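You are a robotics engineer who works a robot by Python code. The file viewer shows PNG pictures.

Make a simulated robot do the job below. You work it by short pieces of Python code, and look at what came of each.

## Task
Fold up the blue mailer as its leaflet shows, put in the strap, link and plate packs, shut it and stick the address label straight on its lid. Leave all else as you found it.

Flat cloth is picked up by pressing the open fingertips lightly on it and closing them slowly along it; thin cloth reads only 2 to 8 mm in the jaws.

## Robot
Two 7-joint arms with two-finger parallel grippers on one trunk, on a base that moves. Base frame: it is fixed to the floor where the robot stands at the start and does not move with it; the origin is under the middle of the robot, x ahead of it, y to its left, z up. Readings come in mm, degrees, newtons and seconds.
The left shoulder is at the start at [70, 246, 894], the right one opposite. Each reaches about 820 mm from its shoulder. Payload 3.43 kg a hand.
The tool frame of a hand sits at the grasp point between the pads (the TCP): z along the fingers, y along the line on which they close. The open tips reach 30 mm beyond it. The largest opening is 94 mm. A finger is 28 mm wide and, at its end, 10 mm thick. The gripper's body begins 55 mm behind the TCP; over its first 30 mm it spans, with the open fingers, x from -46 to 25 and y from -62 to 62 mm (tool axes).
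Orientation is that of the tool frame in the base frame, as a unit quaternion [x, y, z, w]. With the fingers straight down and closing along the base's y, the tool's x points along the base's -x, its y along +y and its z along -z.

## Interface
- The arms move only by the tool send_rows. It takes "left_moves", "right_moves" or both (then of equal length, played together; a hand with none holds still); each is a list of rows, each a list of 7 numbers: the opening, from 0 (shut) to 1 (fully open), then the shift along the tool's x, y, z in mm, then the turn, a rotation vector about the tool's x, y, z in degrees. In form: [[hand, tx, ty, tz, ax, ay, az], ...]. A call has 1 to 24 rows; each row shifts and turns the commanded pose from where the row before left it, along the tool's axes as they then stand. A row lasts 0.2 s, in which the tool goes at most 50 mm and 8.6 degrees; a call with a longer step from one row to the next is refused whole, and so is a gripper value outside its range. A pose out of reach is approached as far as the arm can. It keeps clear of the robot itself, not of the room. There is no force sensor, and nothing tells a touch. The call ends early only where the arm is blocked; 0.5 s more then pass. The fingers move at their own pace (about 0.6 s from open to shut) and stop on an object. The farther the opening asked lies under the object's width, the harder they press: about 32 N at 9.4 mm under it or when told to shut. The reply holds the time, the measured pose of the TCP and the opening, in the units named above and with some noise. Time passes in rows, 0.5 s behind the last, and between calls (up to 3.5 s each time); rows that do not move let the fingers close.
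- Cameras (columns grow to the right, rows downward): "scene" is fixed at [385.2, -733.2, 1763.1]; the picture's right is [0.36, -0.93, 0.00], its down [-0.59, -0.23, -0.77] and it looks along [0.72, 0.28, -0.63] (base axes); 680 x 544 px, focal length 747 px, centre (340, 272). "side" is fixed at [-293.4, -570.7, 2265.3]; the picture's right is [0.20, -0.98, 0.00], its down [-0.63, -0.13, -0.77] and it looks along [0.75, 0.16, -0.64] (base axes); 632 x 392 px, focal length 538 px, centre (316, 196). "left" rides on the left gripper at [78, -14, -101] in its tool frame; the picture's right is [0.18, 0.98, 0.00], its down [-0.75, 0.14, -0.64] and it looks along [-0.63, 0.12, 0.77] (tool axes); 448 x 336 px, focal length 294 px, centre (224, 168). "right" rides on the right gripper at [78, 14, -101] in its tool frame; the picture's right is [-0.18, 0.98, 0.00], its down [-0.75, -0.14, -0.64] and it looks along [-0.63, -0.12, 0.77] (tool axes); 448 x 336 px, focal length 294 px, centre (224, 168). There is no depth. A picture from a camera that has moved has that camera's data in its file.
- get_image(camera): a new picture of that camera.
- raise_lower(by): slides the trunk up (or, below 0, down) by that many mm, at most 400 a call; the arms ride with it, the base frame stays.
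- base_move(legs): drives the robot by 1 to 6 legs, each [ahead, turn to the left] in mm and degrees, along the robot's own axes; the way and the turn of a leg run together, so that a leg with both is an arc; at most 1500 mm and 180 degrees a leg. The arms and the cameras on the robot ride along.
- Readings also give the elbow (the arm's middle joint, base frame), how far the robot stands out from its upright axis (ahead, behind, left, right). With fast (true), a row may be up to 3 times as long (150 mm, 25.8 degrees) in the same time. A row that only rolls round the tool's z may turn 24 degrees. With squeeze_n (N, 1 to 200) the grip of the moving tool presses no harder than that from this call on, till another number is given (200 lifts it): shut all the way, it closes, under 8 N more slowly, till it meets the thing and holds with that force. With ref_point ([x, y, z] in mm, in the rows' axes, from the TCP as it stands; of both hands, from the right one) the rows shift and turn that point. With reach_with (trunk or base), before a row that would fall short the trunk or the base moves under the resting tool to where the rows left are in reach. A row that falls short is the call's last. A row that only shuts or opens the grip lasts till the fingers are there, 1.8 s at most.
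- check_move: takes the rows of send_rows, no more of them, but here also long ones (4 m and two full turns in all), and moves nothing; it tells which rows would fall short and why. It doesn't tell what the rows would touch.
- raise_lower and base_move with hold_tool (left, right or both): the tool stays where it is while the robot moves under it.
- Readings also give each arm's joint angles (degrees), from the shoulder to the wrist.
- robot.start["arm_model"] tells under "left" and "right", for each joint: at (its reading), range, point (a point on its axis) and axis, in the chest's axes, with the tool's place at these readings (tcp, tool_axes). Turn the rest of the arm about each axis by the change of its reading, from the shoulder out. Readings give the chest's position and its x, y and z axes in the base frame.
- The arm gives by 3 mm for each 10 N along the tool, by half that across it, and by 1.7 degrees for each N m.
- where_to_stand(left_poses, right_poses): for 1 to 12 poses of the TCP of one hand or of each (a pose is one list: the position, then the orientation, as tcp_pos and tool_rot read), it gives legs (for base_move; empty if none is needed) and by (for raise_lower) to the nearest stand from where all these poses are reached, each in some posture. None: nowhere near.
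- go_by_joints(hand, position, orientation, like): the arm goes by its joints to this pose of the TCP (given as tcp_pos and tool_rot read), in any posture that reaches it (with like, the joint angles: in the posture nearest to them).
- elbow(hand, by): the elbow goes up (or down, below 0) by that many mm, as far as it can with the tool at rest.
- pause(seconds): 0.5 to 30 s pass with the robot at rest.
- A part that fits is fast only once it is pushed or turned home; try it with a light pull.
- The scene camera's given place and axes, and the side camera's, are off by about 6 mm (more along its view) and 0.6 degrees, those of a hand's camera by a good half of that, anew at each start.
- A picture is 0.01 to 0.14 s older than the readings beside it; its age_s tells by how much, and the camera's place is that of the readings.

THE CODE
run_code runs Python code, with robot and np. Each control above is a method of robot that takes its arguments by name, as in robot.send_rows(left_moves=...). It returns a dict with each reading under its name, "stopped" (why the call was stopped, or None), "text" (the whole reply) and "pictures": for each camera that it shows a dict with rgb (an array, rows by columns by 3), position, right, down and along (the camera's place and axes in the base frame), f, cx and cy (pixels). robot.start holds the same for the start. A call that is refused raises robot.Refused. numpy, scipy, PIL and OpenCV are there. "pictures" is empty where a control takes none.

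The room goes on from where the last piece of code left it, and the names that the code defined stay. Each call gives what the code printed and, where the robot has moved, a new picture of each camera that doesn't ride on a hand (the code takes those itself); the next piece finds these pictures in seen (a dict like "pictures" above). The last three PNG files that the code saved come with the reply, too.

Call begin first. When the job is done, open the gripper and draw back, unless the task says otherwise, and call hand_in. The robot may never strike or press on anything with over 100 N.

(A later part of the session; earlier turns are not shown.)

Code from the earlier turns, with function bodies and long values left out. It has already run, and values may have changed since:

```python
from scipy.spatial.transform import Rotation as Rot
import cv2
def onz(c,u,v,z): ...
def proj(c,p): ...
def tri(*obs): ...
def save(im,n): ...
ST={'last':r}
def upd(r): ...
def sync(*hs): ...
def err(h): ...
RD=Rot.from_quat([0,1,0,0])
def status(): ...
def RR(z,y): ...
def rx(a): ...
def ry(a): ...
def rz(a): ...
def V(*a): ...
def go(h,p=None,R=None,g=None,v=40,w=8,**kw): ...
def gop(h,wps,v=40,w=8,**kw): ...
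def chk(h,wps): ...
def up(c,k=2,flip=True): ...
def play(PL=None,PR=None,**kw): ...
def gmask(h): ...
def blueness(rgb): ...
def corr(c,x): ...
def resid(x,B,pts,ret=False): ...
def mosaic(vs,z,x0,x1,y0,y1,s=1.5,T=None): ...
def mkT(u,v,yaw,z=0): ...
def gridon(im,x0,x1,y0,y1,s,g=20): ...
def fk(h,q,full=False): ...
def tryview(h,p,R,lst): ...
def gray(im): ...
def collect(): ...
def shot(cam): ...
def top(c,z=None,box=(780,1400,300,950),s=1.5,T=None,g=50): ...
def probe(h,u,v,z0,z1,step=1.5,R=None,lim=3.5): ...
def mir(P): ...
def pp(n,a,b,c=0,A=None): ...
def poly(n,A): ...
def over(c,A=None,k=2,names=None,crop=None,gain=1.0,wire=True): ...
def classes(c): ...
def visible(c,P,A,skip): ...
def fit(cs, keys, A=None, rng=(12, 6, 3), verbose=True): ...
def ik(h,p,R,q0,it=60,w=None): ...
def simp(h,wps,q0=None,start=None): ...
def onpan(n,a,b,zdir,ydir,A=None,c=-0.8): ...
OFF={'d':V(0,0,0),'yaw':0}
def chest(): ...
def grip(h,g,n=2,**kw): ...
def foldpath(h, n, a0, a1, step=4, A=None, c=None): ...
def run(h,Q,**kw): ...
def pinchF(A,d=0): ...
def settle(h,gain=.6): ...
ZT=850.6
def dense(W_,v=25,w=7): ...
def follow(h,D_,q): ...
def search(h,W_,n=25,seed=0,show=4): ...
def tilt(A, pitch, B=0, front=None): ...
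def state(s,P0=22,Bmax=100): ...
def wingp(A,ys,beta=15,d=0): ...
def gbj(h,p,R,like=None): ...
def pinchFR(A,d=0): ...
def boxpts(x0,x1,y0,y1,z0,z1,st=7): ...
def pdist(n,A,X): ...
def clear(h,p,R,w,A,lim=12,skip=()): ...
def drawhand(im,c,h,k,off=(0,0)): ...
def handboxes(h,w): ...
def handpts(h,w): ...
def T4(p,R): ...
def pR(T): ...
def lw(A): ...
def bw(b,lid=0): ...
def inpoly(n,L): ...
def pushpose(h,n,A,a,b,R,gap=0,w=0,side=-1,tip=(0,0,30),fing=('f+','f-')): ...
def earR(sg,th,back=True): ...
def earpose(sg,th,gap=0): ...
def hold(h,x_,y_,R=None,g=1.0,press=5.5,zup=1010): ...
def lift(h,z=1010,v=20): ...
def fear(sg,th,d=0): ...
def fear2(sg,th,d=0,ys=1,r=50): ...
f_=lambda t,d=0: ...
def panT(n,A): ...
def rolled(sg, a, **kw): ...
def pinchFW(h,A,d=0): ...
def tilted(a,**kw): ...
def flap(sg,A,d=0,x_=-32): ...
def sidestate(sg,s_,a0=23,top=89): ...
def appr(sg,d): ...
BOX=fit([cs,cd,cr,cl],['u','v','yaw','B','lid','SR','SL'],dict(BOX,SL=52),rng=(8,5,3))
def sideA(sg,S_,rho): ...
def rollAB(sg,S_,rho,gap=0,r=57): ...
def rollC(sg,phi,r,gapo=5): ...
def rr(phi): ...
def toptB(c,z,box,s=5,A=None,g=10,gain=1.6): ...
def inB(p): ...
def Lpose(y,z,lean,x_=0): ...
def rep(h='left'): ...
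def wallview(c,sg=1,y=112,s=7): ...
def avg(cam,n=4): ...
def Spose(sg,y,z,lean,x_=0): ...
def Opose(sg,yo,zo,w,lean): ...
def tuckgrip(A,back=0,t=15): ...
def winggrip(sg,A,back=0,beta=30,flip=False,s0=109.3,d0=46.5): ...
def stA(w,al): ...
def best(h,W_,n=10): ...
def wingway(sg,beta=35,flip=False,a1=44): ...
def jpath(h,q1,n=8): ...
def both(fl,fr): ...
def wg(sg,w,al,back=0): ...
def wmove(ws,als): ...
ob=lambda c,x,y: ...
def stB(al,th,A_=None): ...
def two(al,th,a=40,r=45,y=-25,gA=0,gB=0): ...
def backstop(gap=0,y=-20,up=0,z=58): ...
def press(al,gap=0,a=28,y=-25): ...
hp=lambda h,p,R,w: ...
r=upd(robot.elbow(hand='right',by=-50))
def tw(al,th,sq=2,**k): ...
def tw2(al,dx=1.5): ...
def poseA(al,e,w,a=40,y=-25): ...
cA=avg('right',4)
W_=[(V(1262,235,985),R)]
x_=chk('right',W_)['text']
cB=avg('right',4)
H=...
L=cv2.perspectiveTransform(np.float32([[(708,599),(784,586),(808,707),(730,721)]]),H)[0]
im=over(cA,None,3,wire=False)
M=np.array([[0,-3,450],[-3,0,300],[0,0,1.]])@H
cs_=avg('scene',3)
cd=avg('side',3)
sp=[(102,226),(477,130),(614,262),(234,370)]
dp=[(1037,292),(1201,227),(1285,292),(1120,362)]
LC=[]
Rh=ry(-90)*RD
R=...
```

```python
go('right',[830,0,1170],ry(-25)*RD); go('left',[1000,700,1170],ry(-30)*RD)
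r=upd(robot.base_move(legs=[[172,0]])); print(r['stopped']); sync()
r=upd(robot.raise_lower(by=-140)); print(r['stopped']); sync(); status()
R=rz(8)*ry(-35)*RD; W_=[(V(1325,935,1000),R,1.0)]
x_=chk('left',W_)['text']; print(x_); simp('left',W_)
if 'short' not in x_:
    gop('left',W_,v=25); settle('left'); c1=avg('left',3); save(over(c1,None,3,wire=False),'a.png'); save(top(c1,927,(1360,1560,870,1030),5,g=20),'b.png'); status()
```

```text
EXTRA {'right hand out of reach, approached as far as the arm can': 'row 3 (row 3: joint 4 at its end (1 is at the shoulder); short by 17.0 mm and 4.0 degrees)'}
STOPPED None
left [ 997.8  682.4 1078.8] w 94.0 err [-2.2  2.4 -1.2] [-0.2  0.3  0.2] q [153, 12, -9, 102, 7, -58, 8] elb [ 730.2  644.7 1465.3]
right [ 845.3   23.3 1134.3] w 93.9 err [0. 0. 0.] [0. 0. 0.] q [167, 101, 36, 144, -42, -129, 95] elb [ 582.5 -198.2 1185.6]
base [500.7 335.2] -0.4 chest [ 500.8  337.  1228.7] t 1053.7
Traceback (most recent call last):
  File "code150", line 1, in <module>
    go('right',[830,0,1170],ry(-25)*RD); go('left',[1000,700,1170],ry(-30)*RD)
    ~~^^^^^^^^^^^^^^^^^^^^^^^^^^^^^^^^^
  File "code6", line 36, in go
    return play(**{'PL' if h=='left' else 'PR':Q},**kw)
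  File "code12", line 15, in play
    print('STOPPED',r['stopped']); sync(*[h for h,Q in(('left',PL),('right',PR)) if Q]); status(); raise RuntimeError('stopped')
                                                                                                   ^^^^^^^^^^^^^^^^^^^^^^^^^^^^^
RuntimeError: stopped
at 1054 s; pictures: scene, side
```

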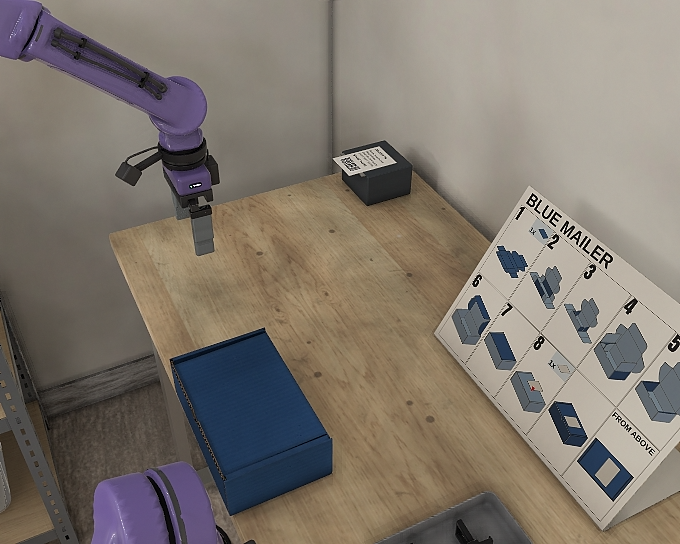

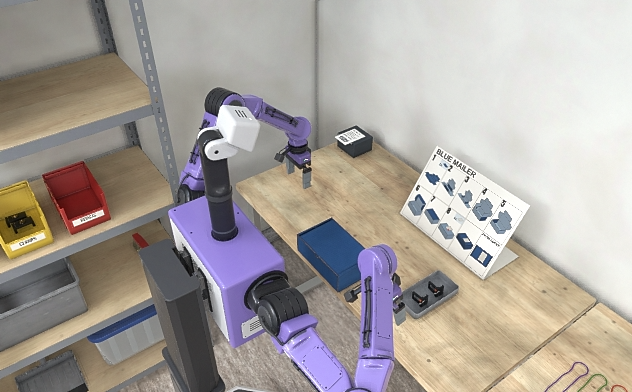

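```python
go('right',[950,0,1170],ry(-20)*RD)
W_=[(V(1030,720,1170),ry(-30)*RD)]; print(chk('left',W_)['text']); gop('left',W_); status()
r=upd(robot.base_move(legs=[[172,0]])); print(r['stopped']); sync()
r=upd(robot.raise_lower(by=-140)); print(r['stopped']); sync(); status()
R=rz(8)*ry(-35)*RD; W_=[(V(1325,935,1000),R,1.0)]
x_=chk('left',W_)['text']; print(x_); simp('left',W_)
if 'short' not in x_:
    gop('left',W_,v=25); settle('left'); c1=avg('left',3); save(over(c1,None,3,wire=False),'a.png'); save(top(c1,927,(1360,1560,870,1030),5,g=20),'b.png'); status()
```

```text
every row is in reach
left [1027.5  720.3 1169.8] w 94.0 err [-2.5  0.3 -0.2] [-0.1  0.2 -0.1] q [170, 12, -17, 112, 13, -31, -17] elb [ 650.1  648.8 1504.6]
right [ 948.4    1.1 1171.3] w 93.9 err [-1.6  1.1  1.3] [ 0.  -0.1  0.1] q [152, 81, 48, 124, -53, -103, 72] elb [ 617.7 -191.9 1280.2]
base [500.7 335.2] -0.4 chest [ 501.1  334.9 1229.4] t 1056.9
None
None
left [1203.5  719.4 1030.5] w 94.0 err [0. 0. 0.] [0. 0. 0.] q [170, 12, -17, 112, 13, -31, -17] elb [ 822.8  649.  1361.3]
right [1123.1    0.1 1033.6] w 93.9 err [0. 0. 0.] [0. 0. 0.] q [152, 80, 47, 124, -53, -103, 72] elb [ 795.9 -192.7 1141. ]
base [679.7 333.5] -0.3 chest [ 675.9  336.5 1088.4] t 1061.6
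every row is in reach
[1325, 935, 1000] q [135, 37, -8, 55, 9, -47, -17] e 0.0 elb [930, 761, 1228]
left [1326.9  935.6  998.6] w 94.0 err [ 1.9  0.6 -1.4] [0.2 0.2 0.3] q [134, 35, -12, 54, 16, -47, -20] elb [ 936.2  750.2 1231. ]
right [1122.6    1.7 1030.2] w 93.9 err [-0.5  1.6 -3.4] [0.1 0.  0.1] q [152, 80, 47, 124, -53, -103, 72] elb [ 795.9 -192.7 1141. ]
base [679.7 333.5] -0.3 chest [ 676.1  336.5 1088.4] t 1065.3
at 1065 s; pictures: scene, side, a.png, b.png
```

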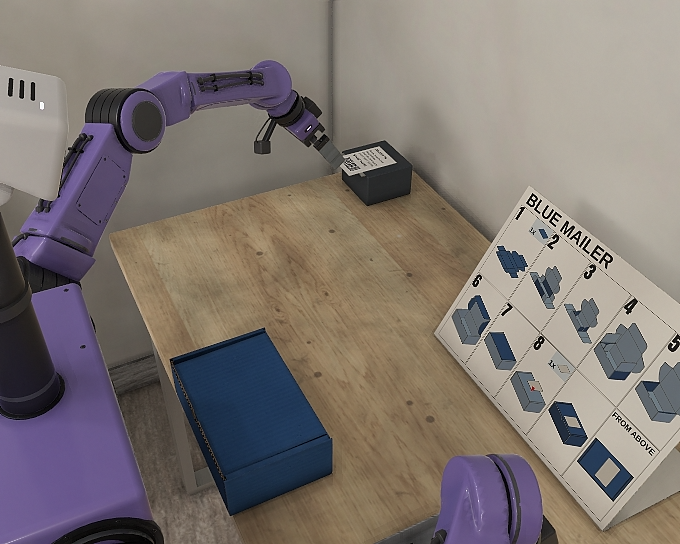

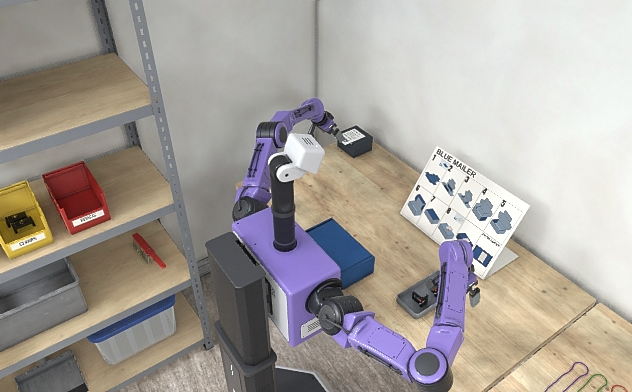

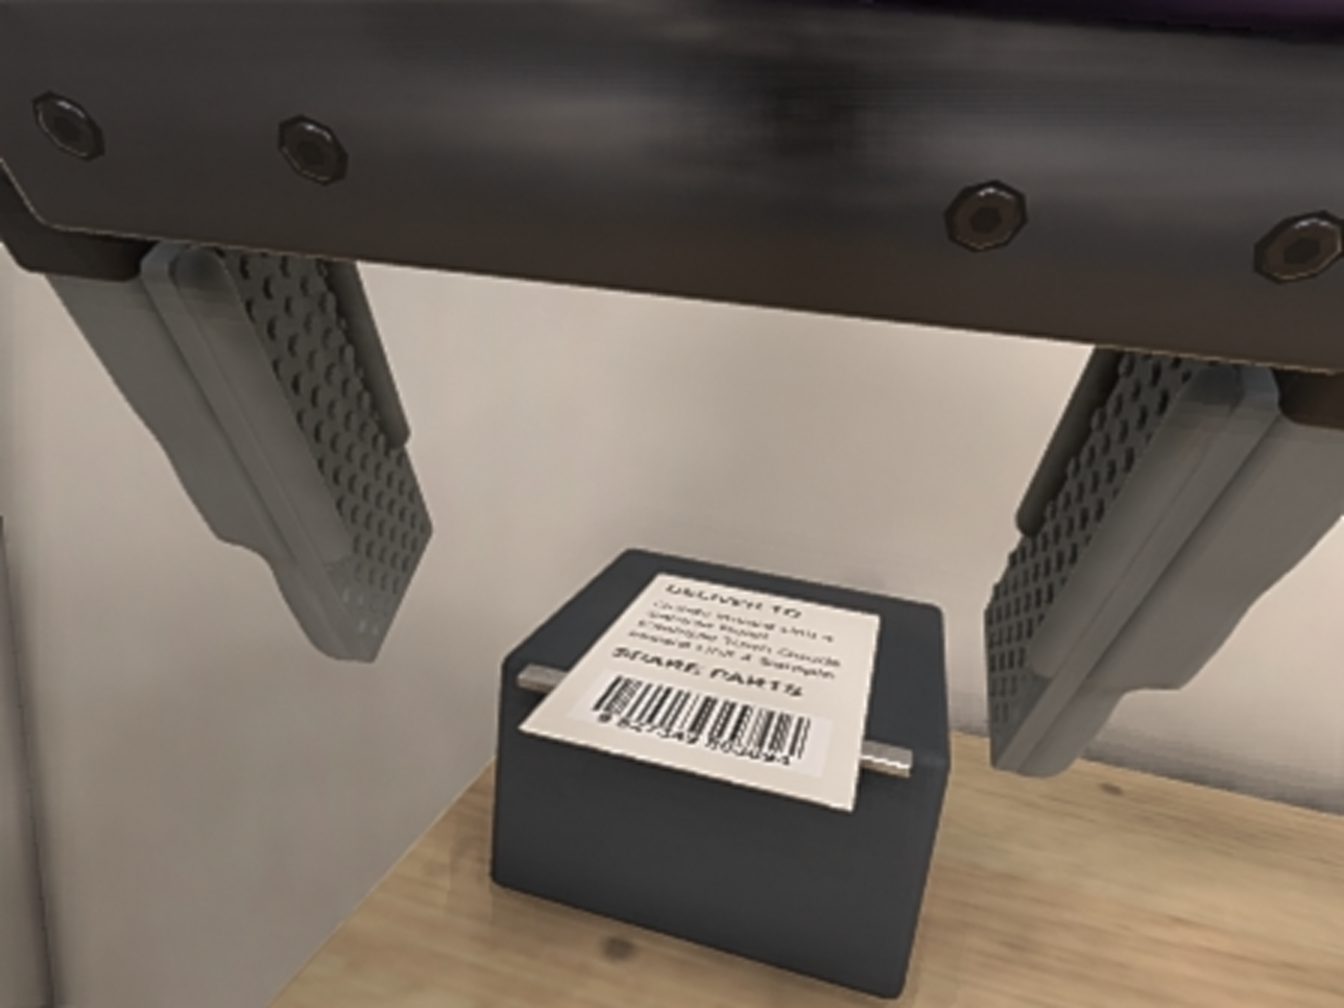

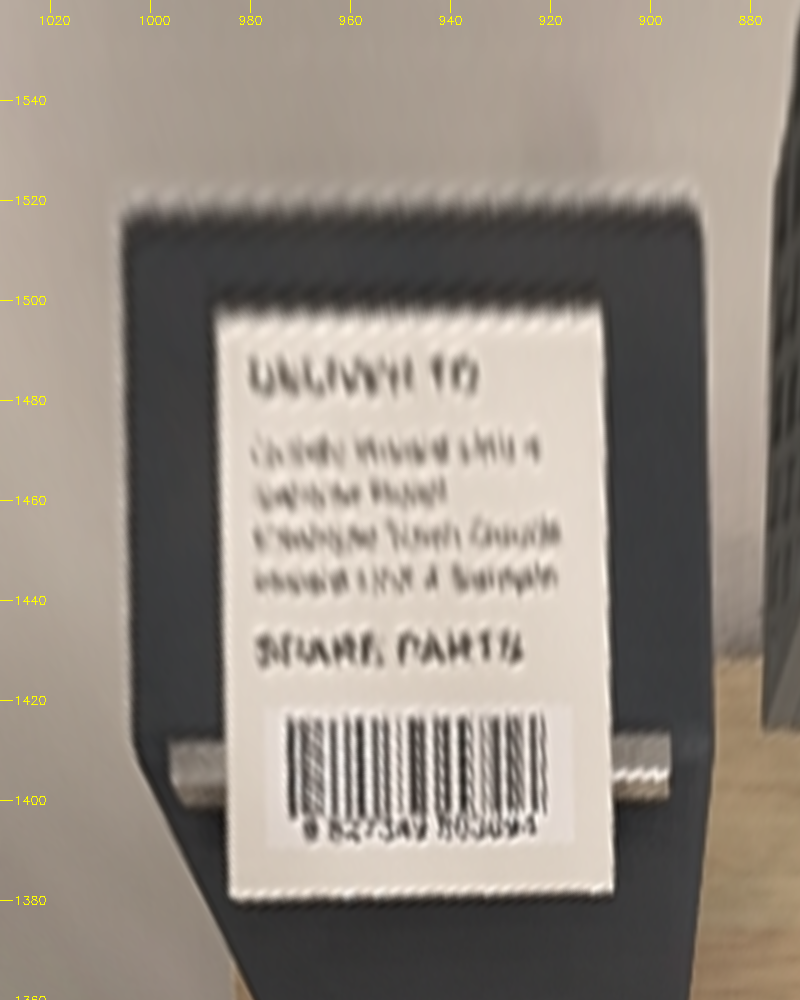

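```python
Rl=rz(1.2)*RR(V(1,0,0),V(0,0,-1))
Rm=ry(-0)*rz(1.2)*ry(30)*RR(V(1,0,0),V(0,0,-1))
W_=[(V(1280,935,1020),Rm,.45),(V(1300,945,975),Rl),(V(1315,945,940),Rl),(V(1368,945.5,927),Rl)]
x_=chk('left',W_)['text']; print(x_); simp('left',W_)
search('left',W_,10)
```

```text
every row is in reach
[1280, 935, 1020] q [161, 50, -19, 83, 39, -19, 10] e 0.0 elb [832, 811, 1248]
[1300, 945, 975] q [128, 82, 27, 78, 90, -28, -67] e 0.001 elb [808, 867, 1101]
[1315, 945, 940] q [116, 74, 28, 72, 102, -38, -64] e 0.0 elb [846, 856, 1106]
[1368, 946, 927] q [101, 59, 32, 54, 108, -43, -53] e 0.0 elb [912, 822, 1094]
 margin 23 q0 [145, 25, -37, 83, -102, 44, 149] q1 [107, 45, 0, 54, -75, 58, 106] elb z min 1122
at 1065 s; pictures: scene, side
```

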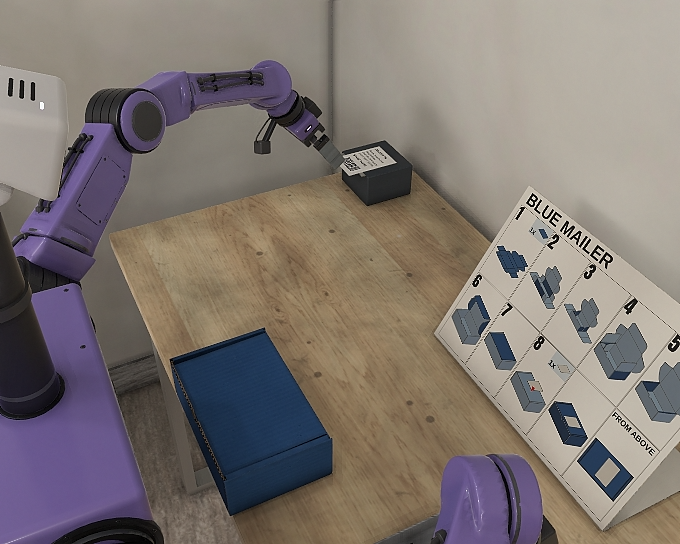

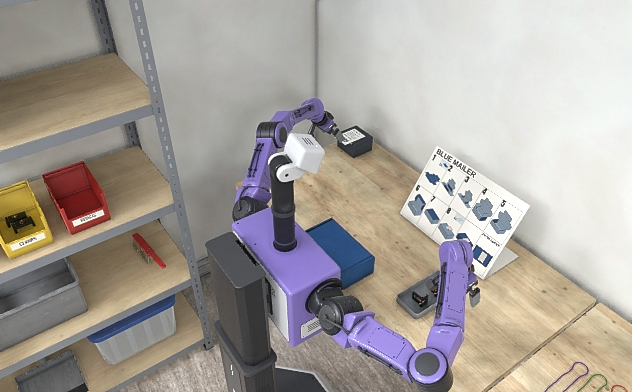

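```python
gop('left',W_[:3],v=20,w=6); settle('left'); c2=avg('left',3)
save(cv2.resize(c2['rgb'],None,fx=3,fy=3,interpolation=cv2.INTER_CUBIC),'a.png'); status()
for p_ in((1381,984,927),(1381.5,907.5,927),(1498,987,927),(1499,909.5,927)): print(proj(c2,V(*p_))*3,proj(c1,V(*p_))*3)
```

```text
left [1315.6  944.4  939.1] w 42.4 err [ 0.6 -0.6 -0.9] [ 0.  -0.1  0.1] q [114, 75, 32, 72, 99, -37, -64] elb [ 841.1  854.5 1102.1]
right [1122.5    1.7 1030.2] w 93.9 err [-0.6  1.6 -3.4] [0.1 0.  0.1] q [152, 80, 47, 124, -52, -103, 72] elb [ 793.4 -195.  1141.2]
base [679.7 333.5] -0.3 chest [ 676.1  334.6 1084.2] t 1071.0
[687.3 429.1] [824.1 280.6]
[774.5  68.9] [493.3 196.7]
[681.3 225.1] [684.2 435.7]
[735.4 -46. ] [463.7 392.8]
at 1071 s; pictures: scene, side, a.png
```

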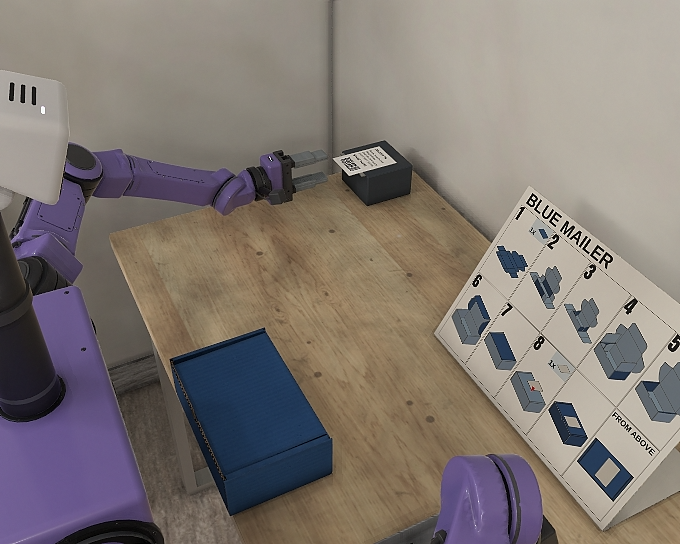

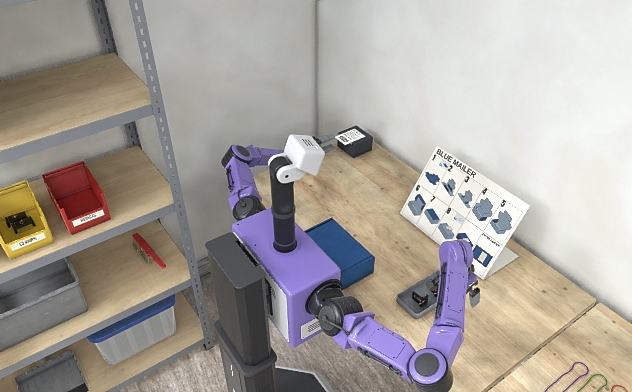

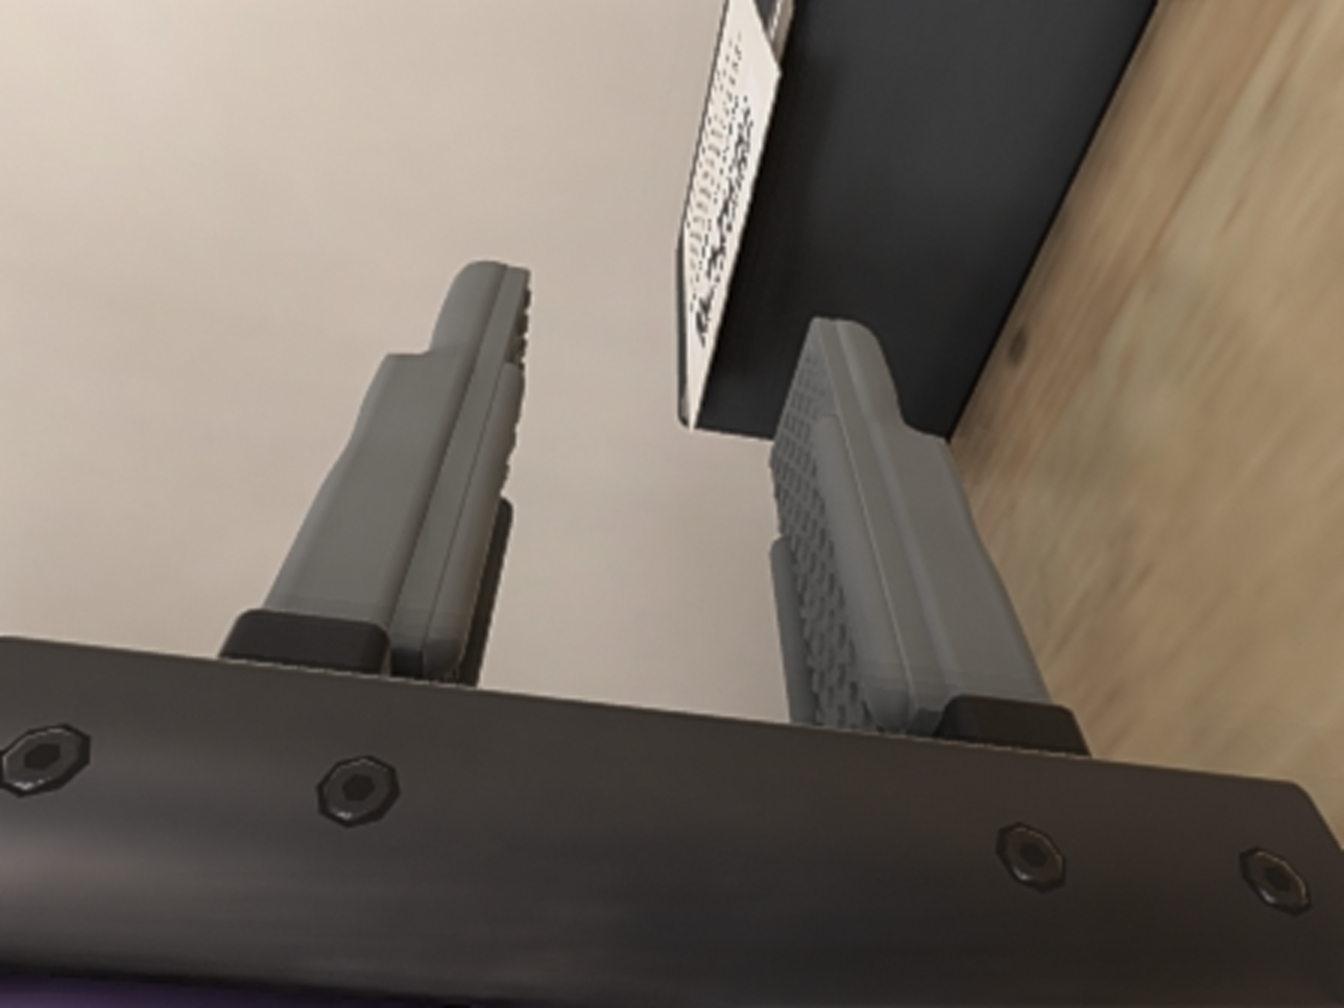

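```python
PFL,r1=tri((c1,825/3,278/3),(c2,692/3,431/3)); PFR,r2=tri((c1,491/3,197/3),(c2,780/3,72/3)); PBL,r3=tri((c1,687/3,435/3),(c2,683/3,228/3))
print(PFL,r1,PFR,r2,PBL,r3)
PF=(PFL+PFR)/2; print('bar',onz(c1,448-912/3,336-762/3,PF[2]-.5),onz(c1,448-520/3,336-678/3,PF[2]-.5))
dl=rz(1.2).apply([1,0,0]); pgl=PF+dl*(16-30)+V(0,0,0.5)
go('left',pgl-dl*35,Rl,22/94,v=8); settle('left'); go('left',pgl,v=5); settle('left'); c3=avg('left',3)
save(cv2.resize(c3['rgb'],None,fx=3,fy=3,interpolation=cv2.INTER_CUBIC),'a.png'); status(); print(pgl)
```

```text
[1381.6  984.6  925.8] [0.1, 0.1] [1382.8  907.6  926. ] [0.6, 0.6] [1498.9  988.3  926.2] [0.0, 0.0]
bar [1410.7  895.6  925.4] [1405.7  996.1  925.4]
left [1369.6  945.7  926.1] w 22.6 err [ 1.4 -0.1 -0.3] [ 0.1 -0.   0.3] q [100, 60, 36, 54, 106, -42, -54] elb [ 908.9  823.  1090.2]
right [1122.7    1.7 1030.1] w 93.9 err [-0.3  1.6 -3.5] [0.1 0.  0.1] q [152, 80, 47, 124, -52, -103, 72] elb [ 793.4 -195.  1141.2]
base [679.7 333.5] -0.3 chest [ 676.4  334.5 1084.2] t 1074.9
[1368.2  945.8  926.4]
at 1075 s; pictures: scene, side, a.png
```

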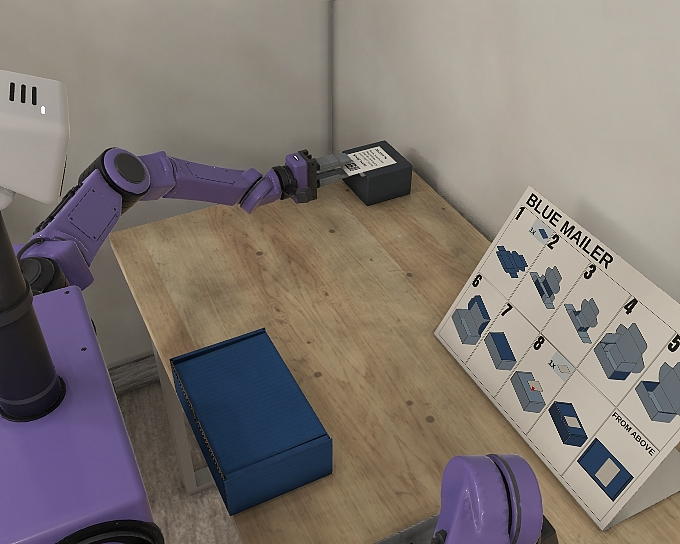

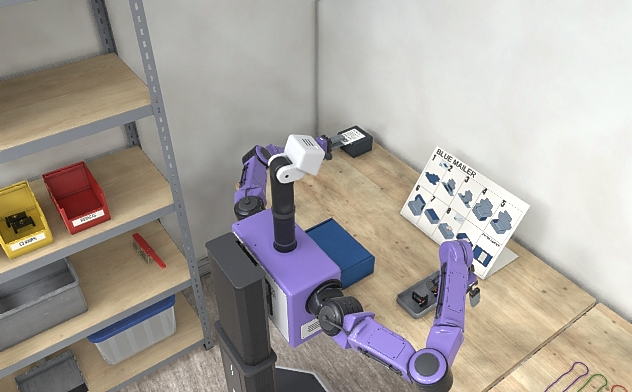

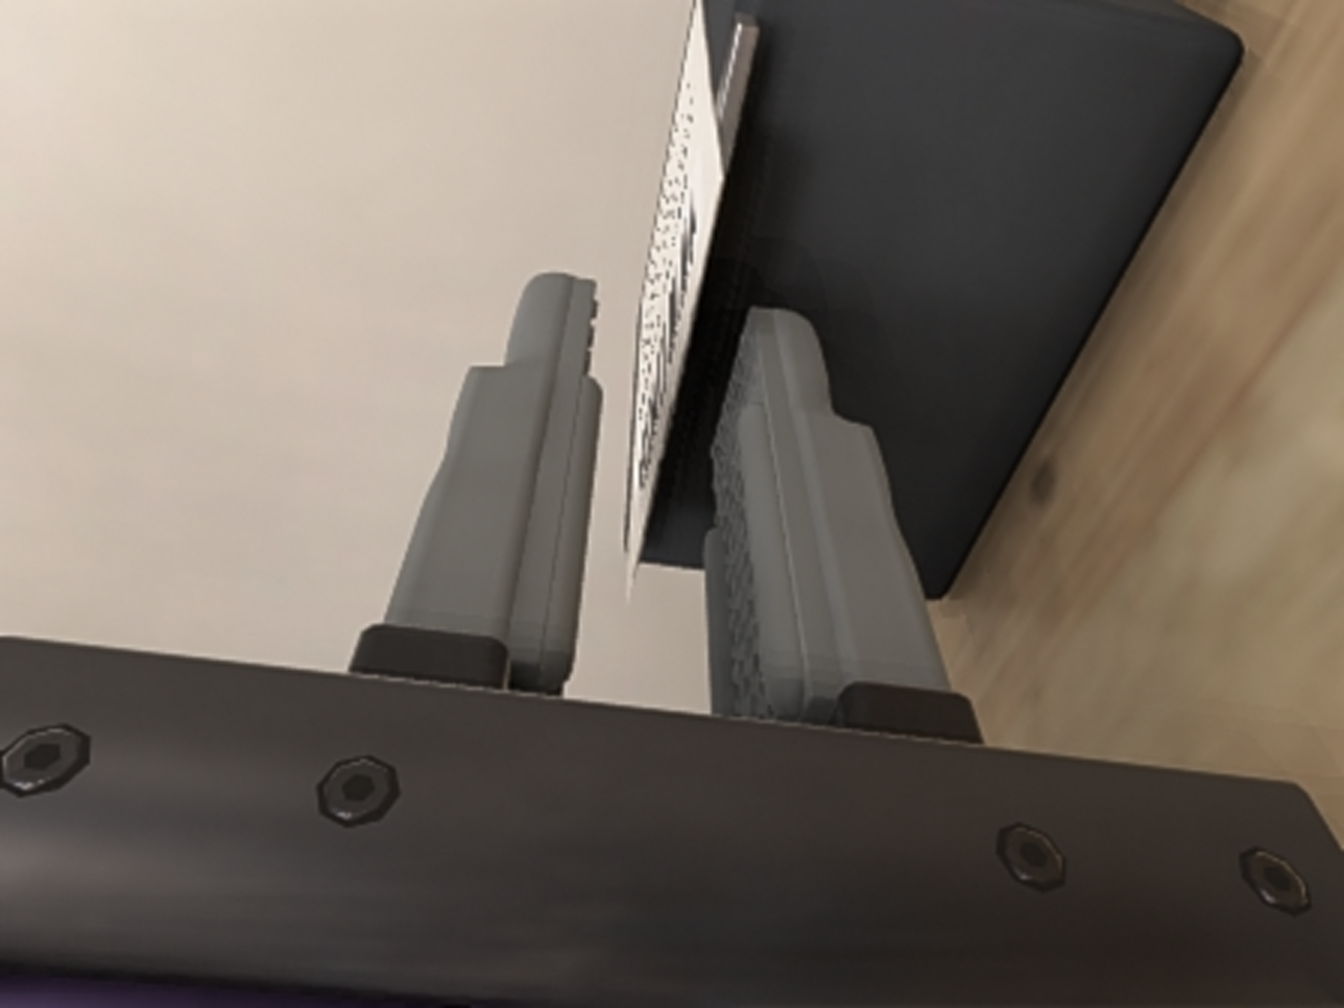

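```python
print(grip('left',0,n=3,squeeze_n=200),err('left'))
rawv=lambda c,k=2:cv2.resize(c['rgb'],None,fx=k,fy=k,interpolation=cv2.INTER_CUBIC)
ims=[rawv(shot('left'),1.5)]; sc=[]
for d_ in(V(-2,0,3),V(-8,0,8),V(-20,0,15)):
    go('left',pgl+d_,v=1.5); print(d_,err('left'),ST['last']['left_grip_width']); ims.append(rawv(shot('left'),1.5)); sc.append(over(shot('scene'),None,5,crop=(300,120,430,215),wire=False))
save(np.vstack([np.hstack(ims[:2]),np.hstack(ims[2:])]),'a.png'); save(np.hstack(sc),'b.png')
```

```text
0.0 (array([ 1.5,  0.1, -0.4]), array([-0.3,  0.1,  0.4]))
[-2.  0.  3.] (array([-0.1, -0.2, -0.7]), array([-0.1,  0.1,  0.5])) 0.0
[-8.  0.  8.] (array([-0. , -0.5, -0. ]), array([-0.2,  0.1,  0.3])) 0.0
[-20.   0.  15.] (array([ 1.3, -1.6, -0.3]), array([-0.3,  0.2,  0.4])) 0.0
at 1081 s; pictures: scene, side, a.png, b.png
```

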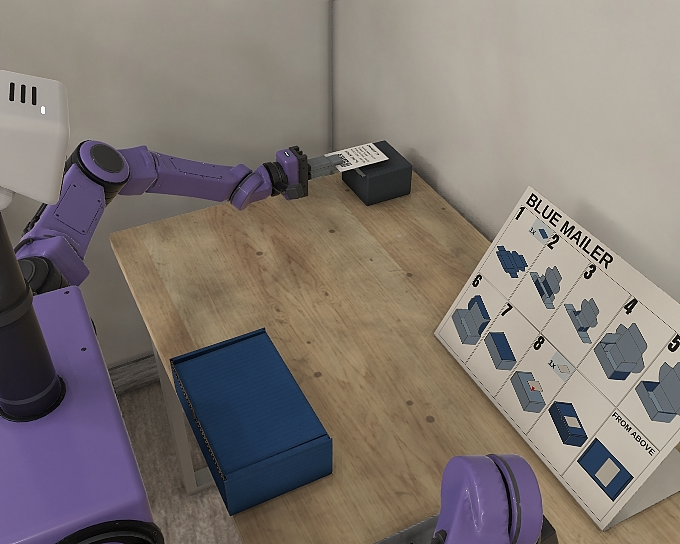

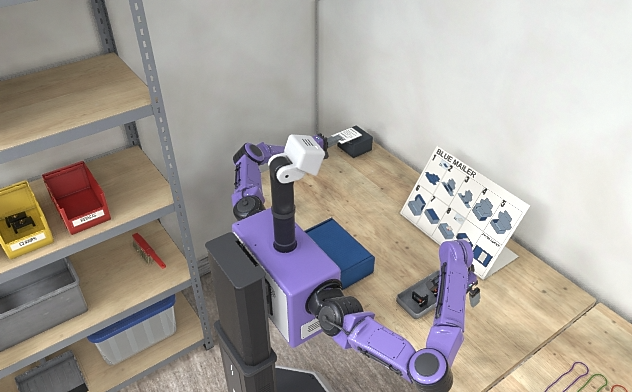

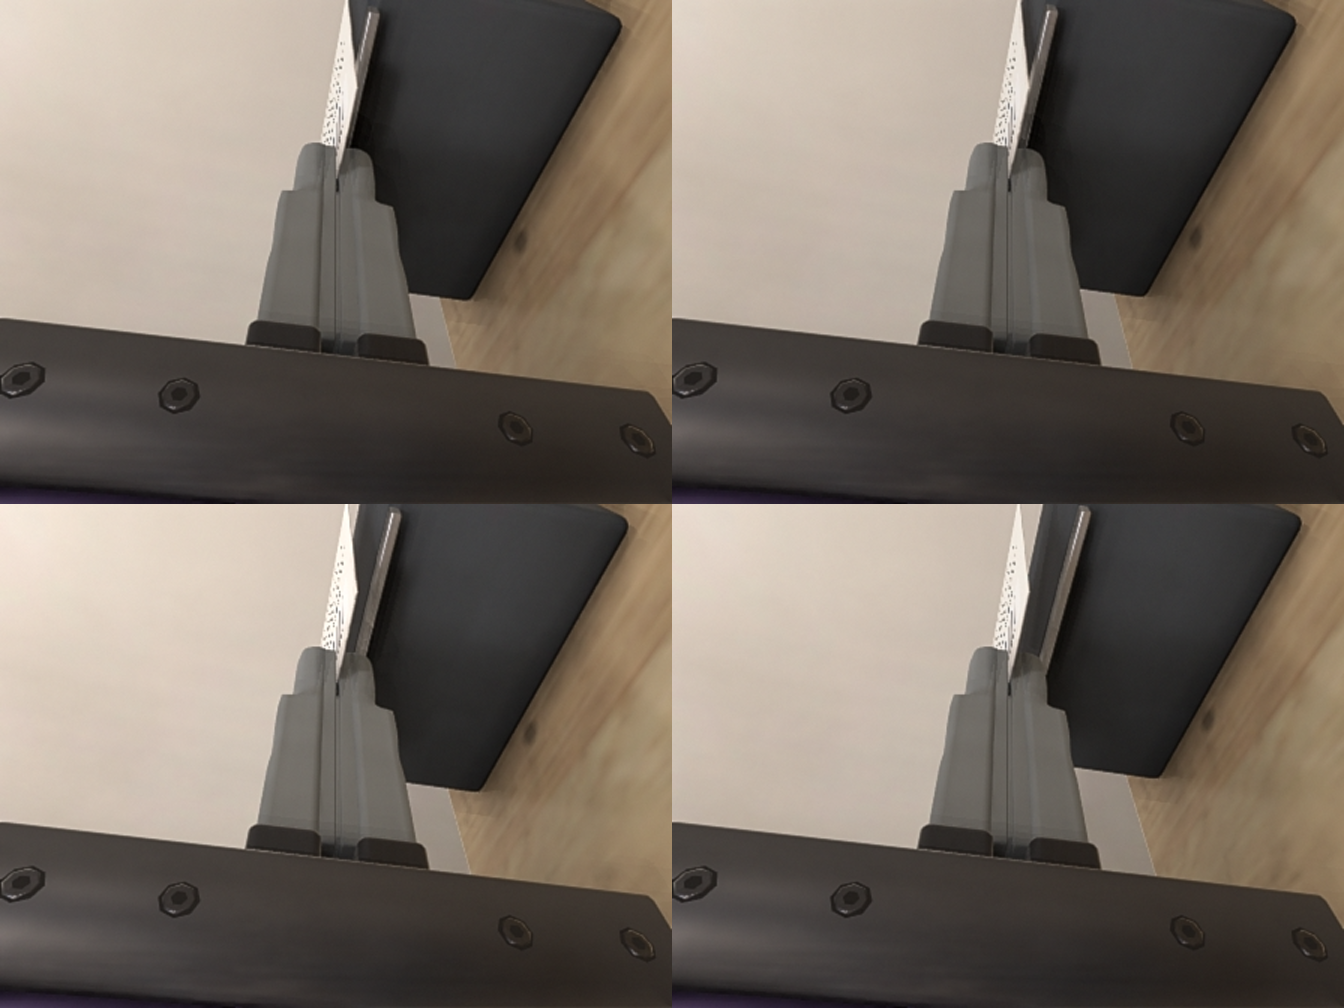

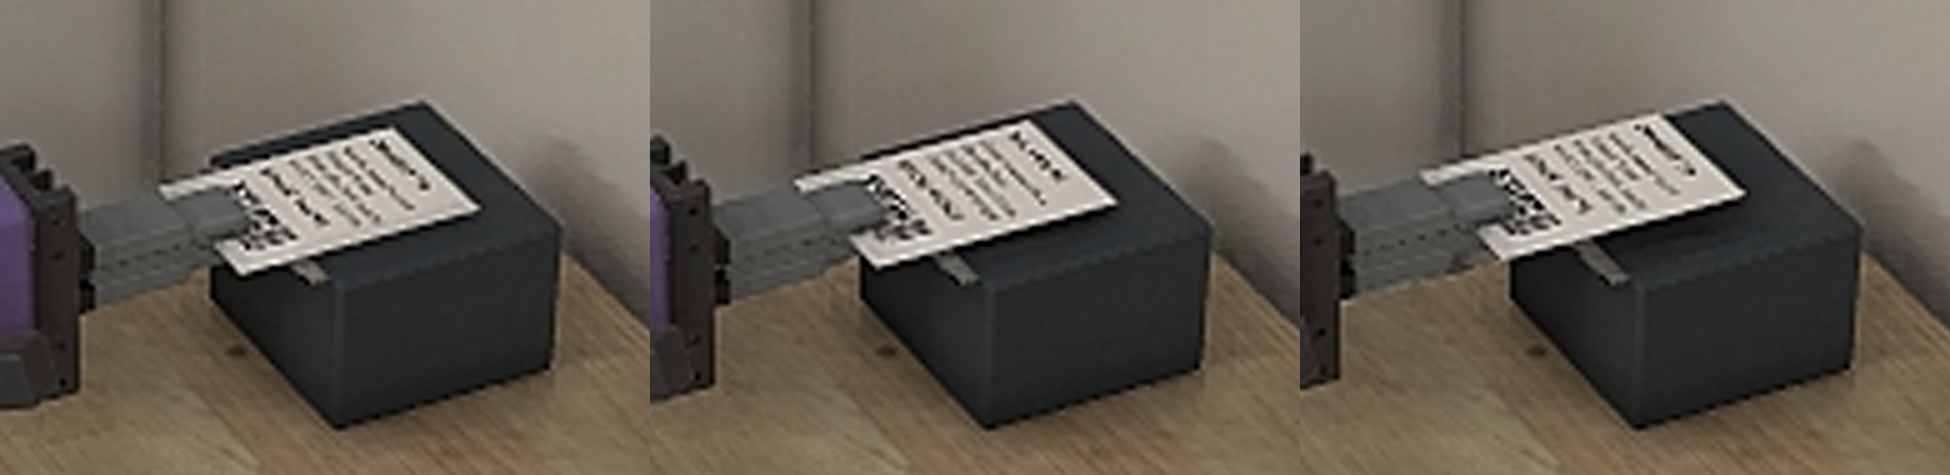

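```python
pg_=V(1369.7,945.9,926.0); Rg_=Rot.from_rotvec(np.radians([-.1,.05,.35]))*Rl
ax=(PBL-PFL); ax[2]=0; print(np.degrees(np.arctan2(ax[1],ax[0])),np.degrees(np.arctan2(PFR[0]-PFL[0],PFL[1]-PFR[1])),np.linalg.norm(ax),np.linalg.norm(PFL-PFR))
LYAW=1.35; LL=117.3; LW=77
Tl=np.eye(4); Tl[:3,:3]=rz(LYAW).as_matrix(); Tl[:3,3]=[PF[0],PF[1],pg_[2]]      # label frame: origin mid front edge
Th=np.eye(4); Th[:3,:3]=Rg_.as_matrix(); Th[:3,3]=pg_
HL=np.linalg.inv(Th)@Tl; print(HL.round(3))
def labpose(tau,zfar,xfar=60,y=-21,yaw=0):
    Rw=rz(BOX['yaw']+yaw)*ry(tau); T_=np.eye(4); T_[:3,:3]=Rw.as_matrix(); T_[:3,3]=pp('base',xfar,y,zfar)-Rw.apply([LL,0,0])
    M=T_@np.linalg.inv(HL); return M[:3,3],Rot.from_matrix(M[:3,:3])
print(labpose(11.5,79))
go('left',pgl+V(-50,0,50),v=10)
Wc=[(V(1270,800,1010),ry(11.5)*Rl)]; print(chk('left',Wc)['text']); q=simp('left',Wc)
OFF['d']=V(-250,0,165)
W2=[labpose(11.5,150,y=60),labpose(11.5,110),labpose(11.5,79)]; W2.append((W2[-1][0]-W2[-1][1].apply([0,0,45]),W2[-1][1]))
simp('left',W2,q0=q,start=(Wc[0][0]+OFF['d'],Wc[0][1],0)); search('left',W2,20); OFF['d']=V(0,0,0)
```

```text
1.8024252999749013 0.9113310332042656 117.39512660387646 77.01273541388436
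[[ 0.  -1.   0.   0.2]
 [-0.  -0.  -1.  -0. ]
 [ 1.   0.  -0.  12.5]
 [ 0.   0.   0.   1. ]]
(array([915. , 411.8, 958.2]), Rotation.from_matrix(array([[ 0. , -0.2,  1. ],
                            [-1. , -0. ,  0. ],
                            [ 0. , -1. , -0.2]])))
every row is in reach
[1270, 800, 1010] q [13, 103, 147, 112, 164, -21, -148] e 0.274 elb [762, 866, 1139]
[914, 493, 1029] q [10, 47, 132, 133, 164, -77, -172] e 0.321 elb [554, 777, 1042]
[915, 412, 989] q [15, 31, 120, 120, 158, -82, -171] e 0.009 elb [580, 709, 1001]
[915, 412, 958] q [12, 30, 121, 116, 152, -78, -169] e 0.0 elb [568, 704, 995]
[871, 411, 967] q [7, 32, 119, 123, 150, -82, -168] e 0.0 elb [542, 713, 994]
 margin 11 q0 [119, 15, 23, 133, -140, -110, -81] q1 [98, 6, 35, 123, -126, -131, -76] elb z min 1265
 margin 11 q0 [111, 30, 31, 133, -148, -110, -96] q1 [88, 18, 43, 123, -138, -131, -90] elb z min 1218
 margin 11 q0 [112, 29, 30, 133, -39, 110, 14] q1 [98, 7, 35, 123, -41, 131, 9] elb z min 1253
 margin 11 q0 [118, 18, 24, 133, -32, 110, 25] q1 [104, -2, 30, 123, -30, 128, 21] elb z min 1282
at 1082 s; pictures: scene, side
```

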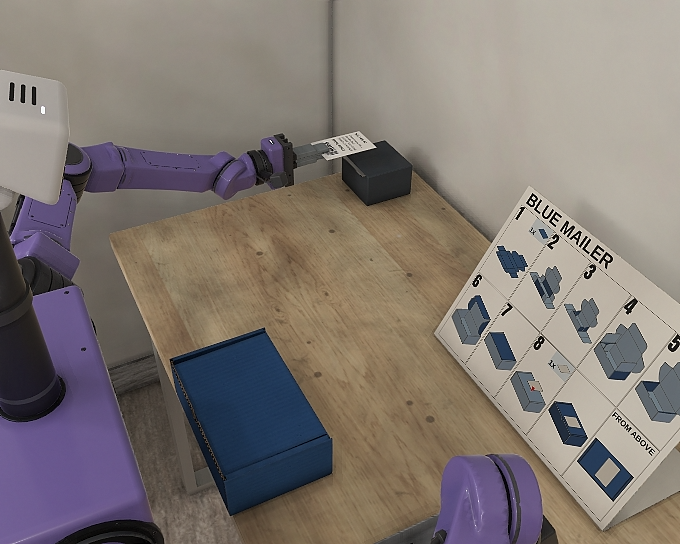

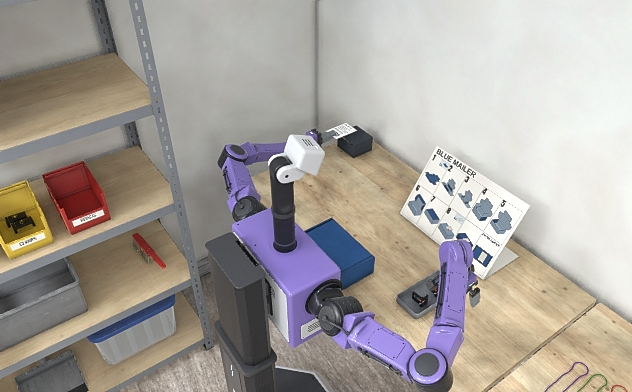

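```python
Wc=[(V(1290,900,1060),ry(35)*Rl),(V(1200,720,1090),ry(45)*Rl)]; print(chk('left',Wc)['text']); q=simp('left',Wc)
def pinR(tilt=35,az=-115):
    a=np.radians(az); t=np.radians(tilt); zt=-V(np.sin(t)*np.cos(a),np.sin(t)*np.sin(a),np.cos(t)); 
    xt=V(np.cos(a)*np.cos(t),np.sin(a)*np.cos(t),-np.sin(t)); return RR(zt,np.cross(zt,xt))
for d_ in((-300,0,90),(-280,0,140),(-330,0,90)):
    OFF['d']=V(*d_); print(d_); search('left',W2,16,show=3)
    for tl,az in((35,-115),(25,-140)):
        R=pinR(tl,az); search('right',[(pp('base',50,-21,160)-R.apply([0,0,30]),R),(pp('base',50,-21,78)-R.apply([0,0,30]),R)],10,show=1)
OFF['d']=V(0,0,0)
```

```text
every row is in reach
[1290, 900, 1060] q [156, 29, -28, 83, 62, -30, 14] e 0.001 elb [873, 730, 1300]
[1200, 720, 1090] q [170, -13, -32, 118, 80, -39, 25] e 0.001 elb [822, 530, 1361]
(-300, 0, 90)
 margin 13 q0 [135, 17, 24, 131, -142, -89, -94] q1 [118, 5, 35, 126, -126, -110, -85] elb z min 1283
 margin 13 q0 [129, 28, 30, 131, -145, -91, -104] q1 [110, 15, 41, 126, -131, -114, -93] elb z min 1250
 margin 13 q0 [130, 27, 29, 131, -144, -91, -103] q1 [111, 14, 40, 126, -131, -114, -93] elb z min 1254
 margin 24 q0 [113, 2, 50, 58, -15, -49, -22] q1 [105, 1, 48, 57, -18, -41, -27] elb z min 1229
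 margin 17 q0 [114, -5, 52, 55, -33, -60, 23] q1 [107, -6, 48, 55, -39, -50, 21] elb z min 1238
(-280, 0, 140)
 margin 13 q0 [118, 28, 30, 131, -148, -101, -99] q1 [97, 17, 42, 123, -136, -122, -92] elb z min 1237
 margin 13 q0 [125, 16, 23, 131, -142, -100, -87] q1 [105, 6, 35, 123, -128, -120, -81] elb z min 1278
 margin 13 q0 [116, 32, 32, 131, -32, 101, 15] q1 [103, 10, 37, 123, -34, 122, 12] elb z min 1252
 margin 25 q0 [111, 4, 50, 66, -23, -40, -21] q1 [101, 2, 48, 62, -26, -34, -26] elb z min 1260
 margin 16 q0 [114, -4, 47, 63, -37, -49, 24] q1 [106, -7, 43, 60, -42, -41, 23] elb z min 1280
(-330, 0, 90)
 margin 18 q0 [133, 18, 24, 126, -144, -83, -98] q1 [117, 7, 35, 121, -130, -104, -90] elb z min 1276
 margin 18 q0 [135, 14, 22, 126, -11, 82, 38] q1 [123, -3, 29, 121, -7, 99, 36] elb z min 1293
 margin 18 q0 [122, 35, 36, 126, -20, 87, 15] q1 [111, 14, 40, 121, -22, 107, 15] elb z min 1240
 margin 19 q0 [107, -3, 51, 43, -11, -57, -24] q1 [99, -4, 50, 41, -14, -50, -30] elb z min 1199
 margin 14 q0 [105, -8, 61, 39, -37, -69, 20] q1 [98, -9, 57, 39, -42, -60, 17] elb z min 1197
at 1082 s; pictures: scene, side
```

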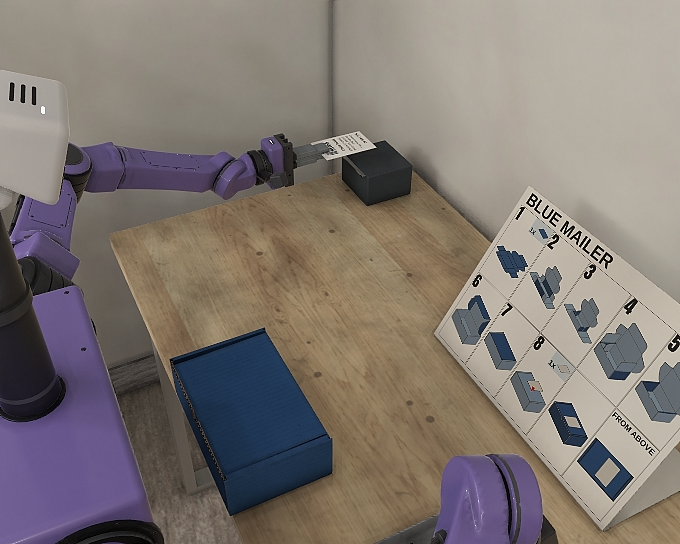

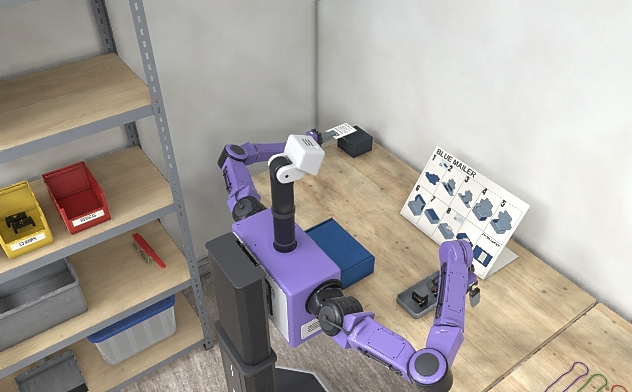

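```python
Wc=[(V(1290,900,1060),ry(35)*Rl),(V(1250,760,1060),ry(35)*Rl)]; gop('left',Wc,v=20,w=6); status()
r=upd(robot.raise_lower(by=100)); print(r['stopped']); sync()
r=upd(robot.base_move(legs=[[-318,0]])); print(r['stopped']); sync(); status()
p,R=labpose(11.5,190,xfar=110,y=60)
q,e=ik('left',p,R,[125,28,30,120,-20,70,20]); print(p,np.round(q),e); jpath('left',q,8); ql=q; PLh=(p,R)
simp('left',[labpose(11.5,115),labpose(11.5,79)],q0=q,start=(p,R,0))
```

```text
left [1250.4  758.8 1059.4] w 0.0 err [ 0.4 -1.2 -0.6] [0.  0.1 0.4] q [170, 17, -21, 113, 90, -12, -17] elb [ 826.6  675.9 1352.3]
right [1122.6    1.9 1030.3] w 93.9 err [-0.4  1.8 -3.3] [-0.  -0.   0.1] q [152, 80, 47, 124, -53, -103, 72] elb [ 792.7 -196.4 1140.1]
base [679.7 333.5] -0.3 chest [ 676.7  335.3 1089.5] t 1085.8
None
None
left [ 932.8  758.7 1159.9] w 0.0 err [0. 0. 0.] [0. 0. 0.] q [170, 17, -21, 113, 90, -12, -18] elb [ 504.8  682.7 1452.8]
right [ 802.6    2.  1130. ] w 93.9 err [0. 0. 0.] [0. 0. 0.] q [151, 81, 48, 124, -53, -103, 72] elb [ 466.6 -193.9 1237.5]
base [356.6 338.7] -0.6 chest [ 356.7  338.2 1189.3] t 1090.0
[ 964.3  493.2 1069.2] [128.  29.  34. 119. -11.  77.  21.] 0.00035679451303723706
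[ 933  760 1159] z [ 0.8  0.  -0.6] cam [ 846  670 1221] elb [ 507  679 1453] wr [ 778  756 1269]
[ 935  731 1110] z [ 0.7  0.1 -0.7] cam [ 856  638 1176] elb [ 532  683 1443] wr [ 795  720 1238]
[ 937  704 1073] z [ 0.7  0.1 -0.7] cam [ 862  606 1136] elb [ 554  687 1431] wr [ 806  683 1209]
[ 942  676 1047] z [ 0.7  0.2 -0.7] cam [ 865  575 1103] elb [ 575  690 1417] wr [ 811  647 1182]
[ 949  645 1032] z [ 0.7  0.2 -0.7] cam [ 868  542 1079] elb [ 594  693 1402] wr [ 811  612 1158]
[ 957  609 1027] z [ 0.8  0.2 -0.6] cam [ 869  508 1065] elb [ 612  697 1385] wr [ 806  578 1139]
[ 963  569 1032] z [ 0.9  0.1 -0.5] cam [ 869  472 1062] elb [ 627  701 1368] wr [ 798  546 1124]
[ 966  530 1046] z [ 0.9  0.1 -0.4] cam [ 867  436 1071] elb [ 640  704 1349] wr [ 789  517 1113]
[ 964  493 1069] z [ 1.   0.  -0.2] cam [ 860  405 1091] elb [ 651  708 1329] wr [ 778  491 1107]
[915, 412, 994] q [116, 11, 37, 116, -14, 97, 22] e 0.0 elb [698, 618, 1293]
[915, 412, 958] q [111, 8, 35, 113, -17, 99, 24] e 0.0 elb [708, 605, 1268]
at 1090 s; pictures: scene, side
```

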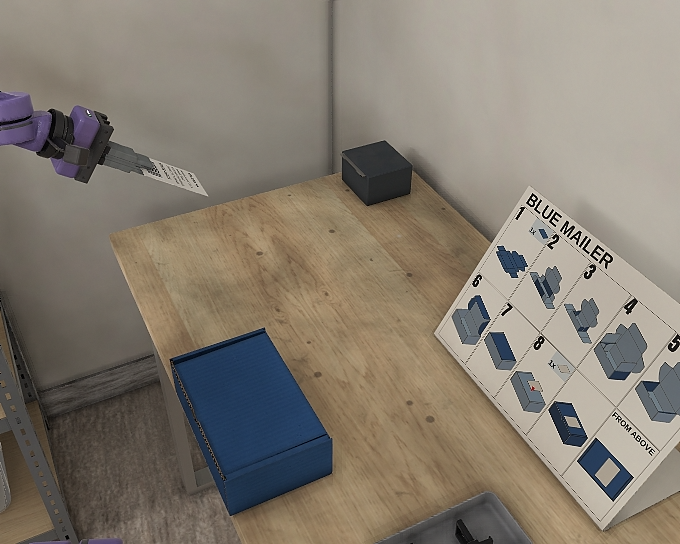

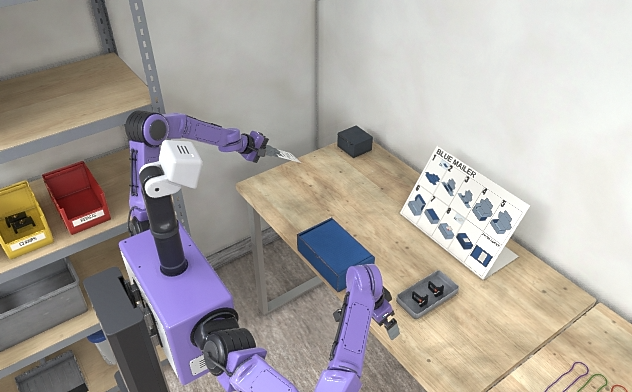

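```python
Rp=pinR(35,-115)
def pinpose(x_,y_,z_,R=None):
    R=R or Rp; return pp('base',x_,y_,z_)-R.apply([14,0,30]),R
Rv=rz(-12)*pinR(8,-100)
W_=[(V(900,200,1100),rz(40)*ry(-15)*RD,1.0),(V(965,330,1060),rz(90)*rz(0)*RD)]
x_=chk('right',W_+[pinpose(55,-21,130),pinpose(55,-21,78)])['text']; print(x_); simp('right',W_+[pinpose(55,-21,130),pinpose(55,-21,78)])
gop('right',W_,v=25,w=7); settle('right')
cr=avg('right',3); cs_=avg('scene',2); cd=shot('side')
A3=fit([cs_,cd,cr],['u','v','yaw'],dict(BOX,u=984,F=90,B=90,lid=91.5,tuck=89.5,wL=90,wR=90),rng=(5,3))
A4=fit([cr],['u','v','yaw'],A3,rng=(4,3)); A5=fit([cs_],['u','v','yaw'],A3,rng=(4,3))
save(over(cr,A3,3,gain=1.3),'a.png'); save(toptB(cr,79,(-100,100,-140,140),4,A3,g=20,gain=1.3),'b.png')
```

```text
every row is in reach
[900, 200, 1100] q [125, 39, 62, 98, -44, -80, 34] e 0.0 elb [629, -71, 1316]
[965, 330, 1060] q [105, 0, 72, 48, -33, -105, -12] e 0.0 elb [707, 116, 1256]
[1035, 407, 1016] q [93, 0, 77, 41, -44, -62, -15] e 0.0 elb [714, 118, 1199]
[1035, 407, 964] q [88, -1, 76, 39, -46, -58, -19] e 0.0 elb [713, 124, 1172]
fit n 339 med 0.4 {'u': (983.1, 0.2), 'v': (432.7, 0.2), 'yaw': (0.9, 0.1)}
fit n 107 med 0.64 {'u': (983.1, 0.2), 'v': (431.8, 0.4), 'yaw': (1.0, 0.1)}
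fit n 86 med 0.24 {'u': (982.9, 0.4), 'v': (432.6, 0.3), 'yaw': (1.0, 0.2)}
at 1095 s; pictures: scene, side, a.png, b.png
```

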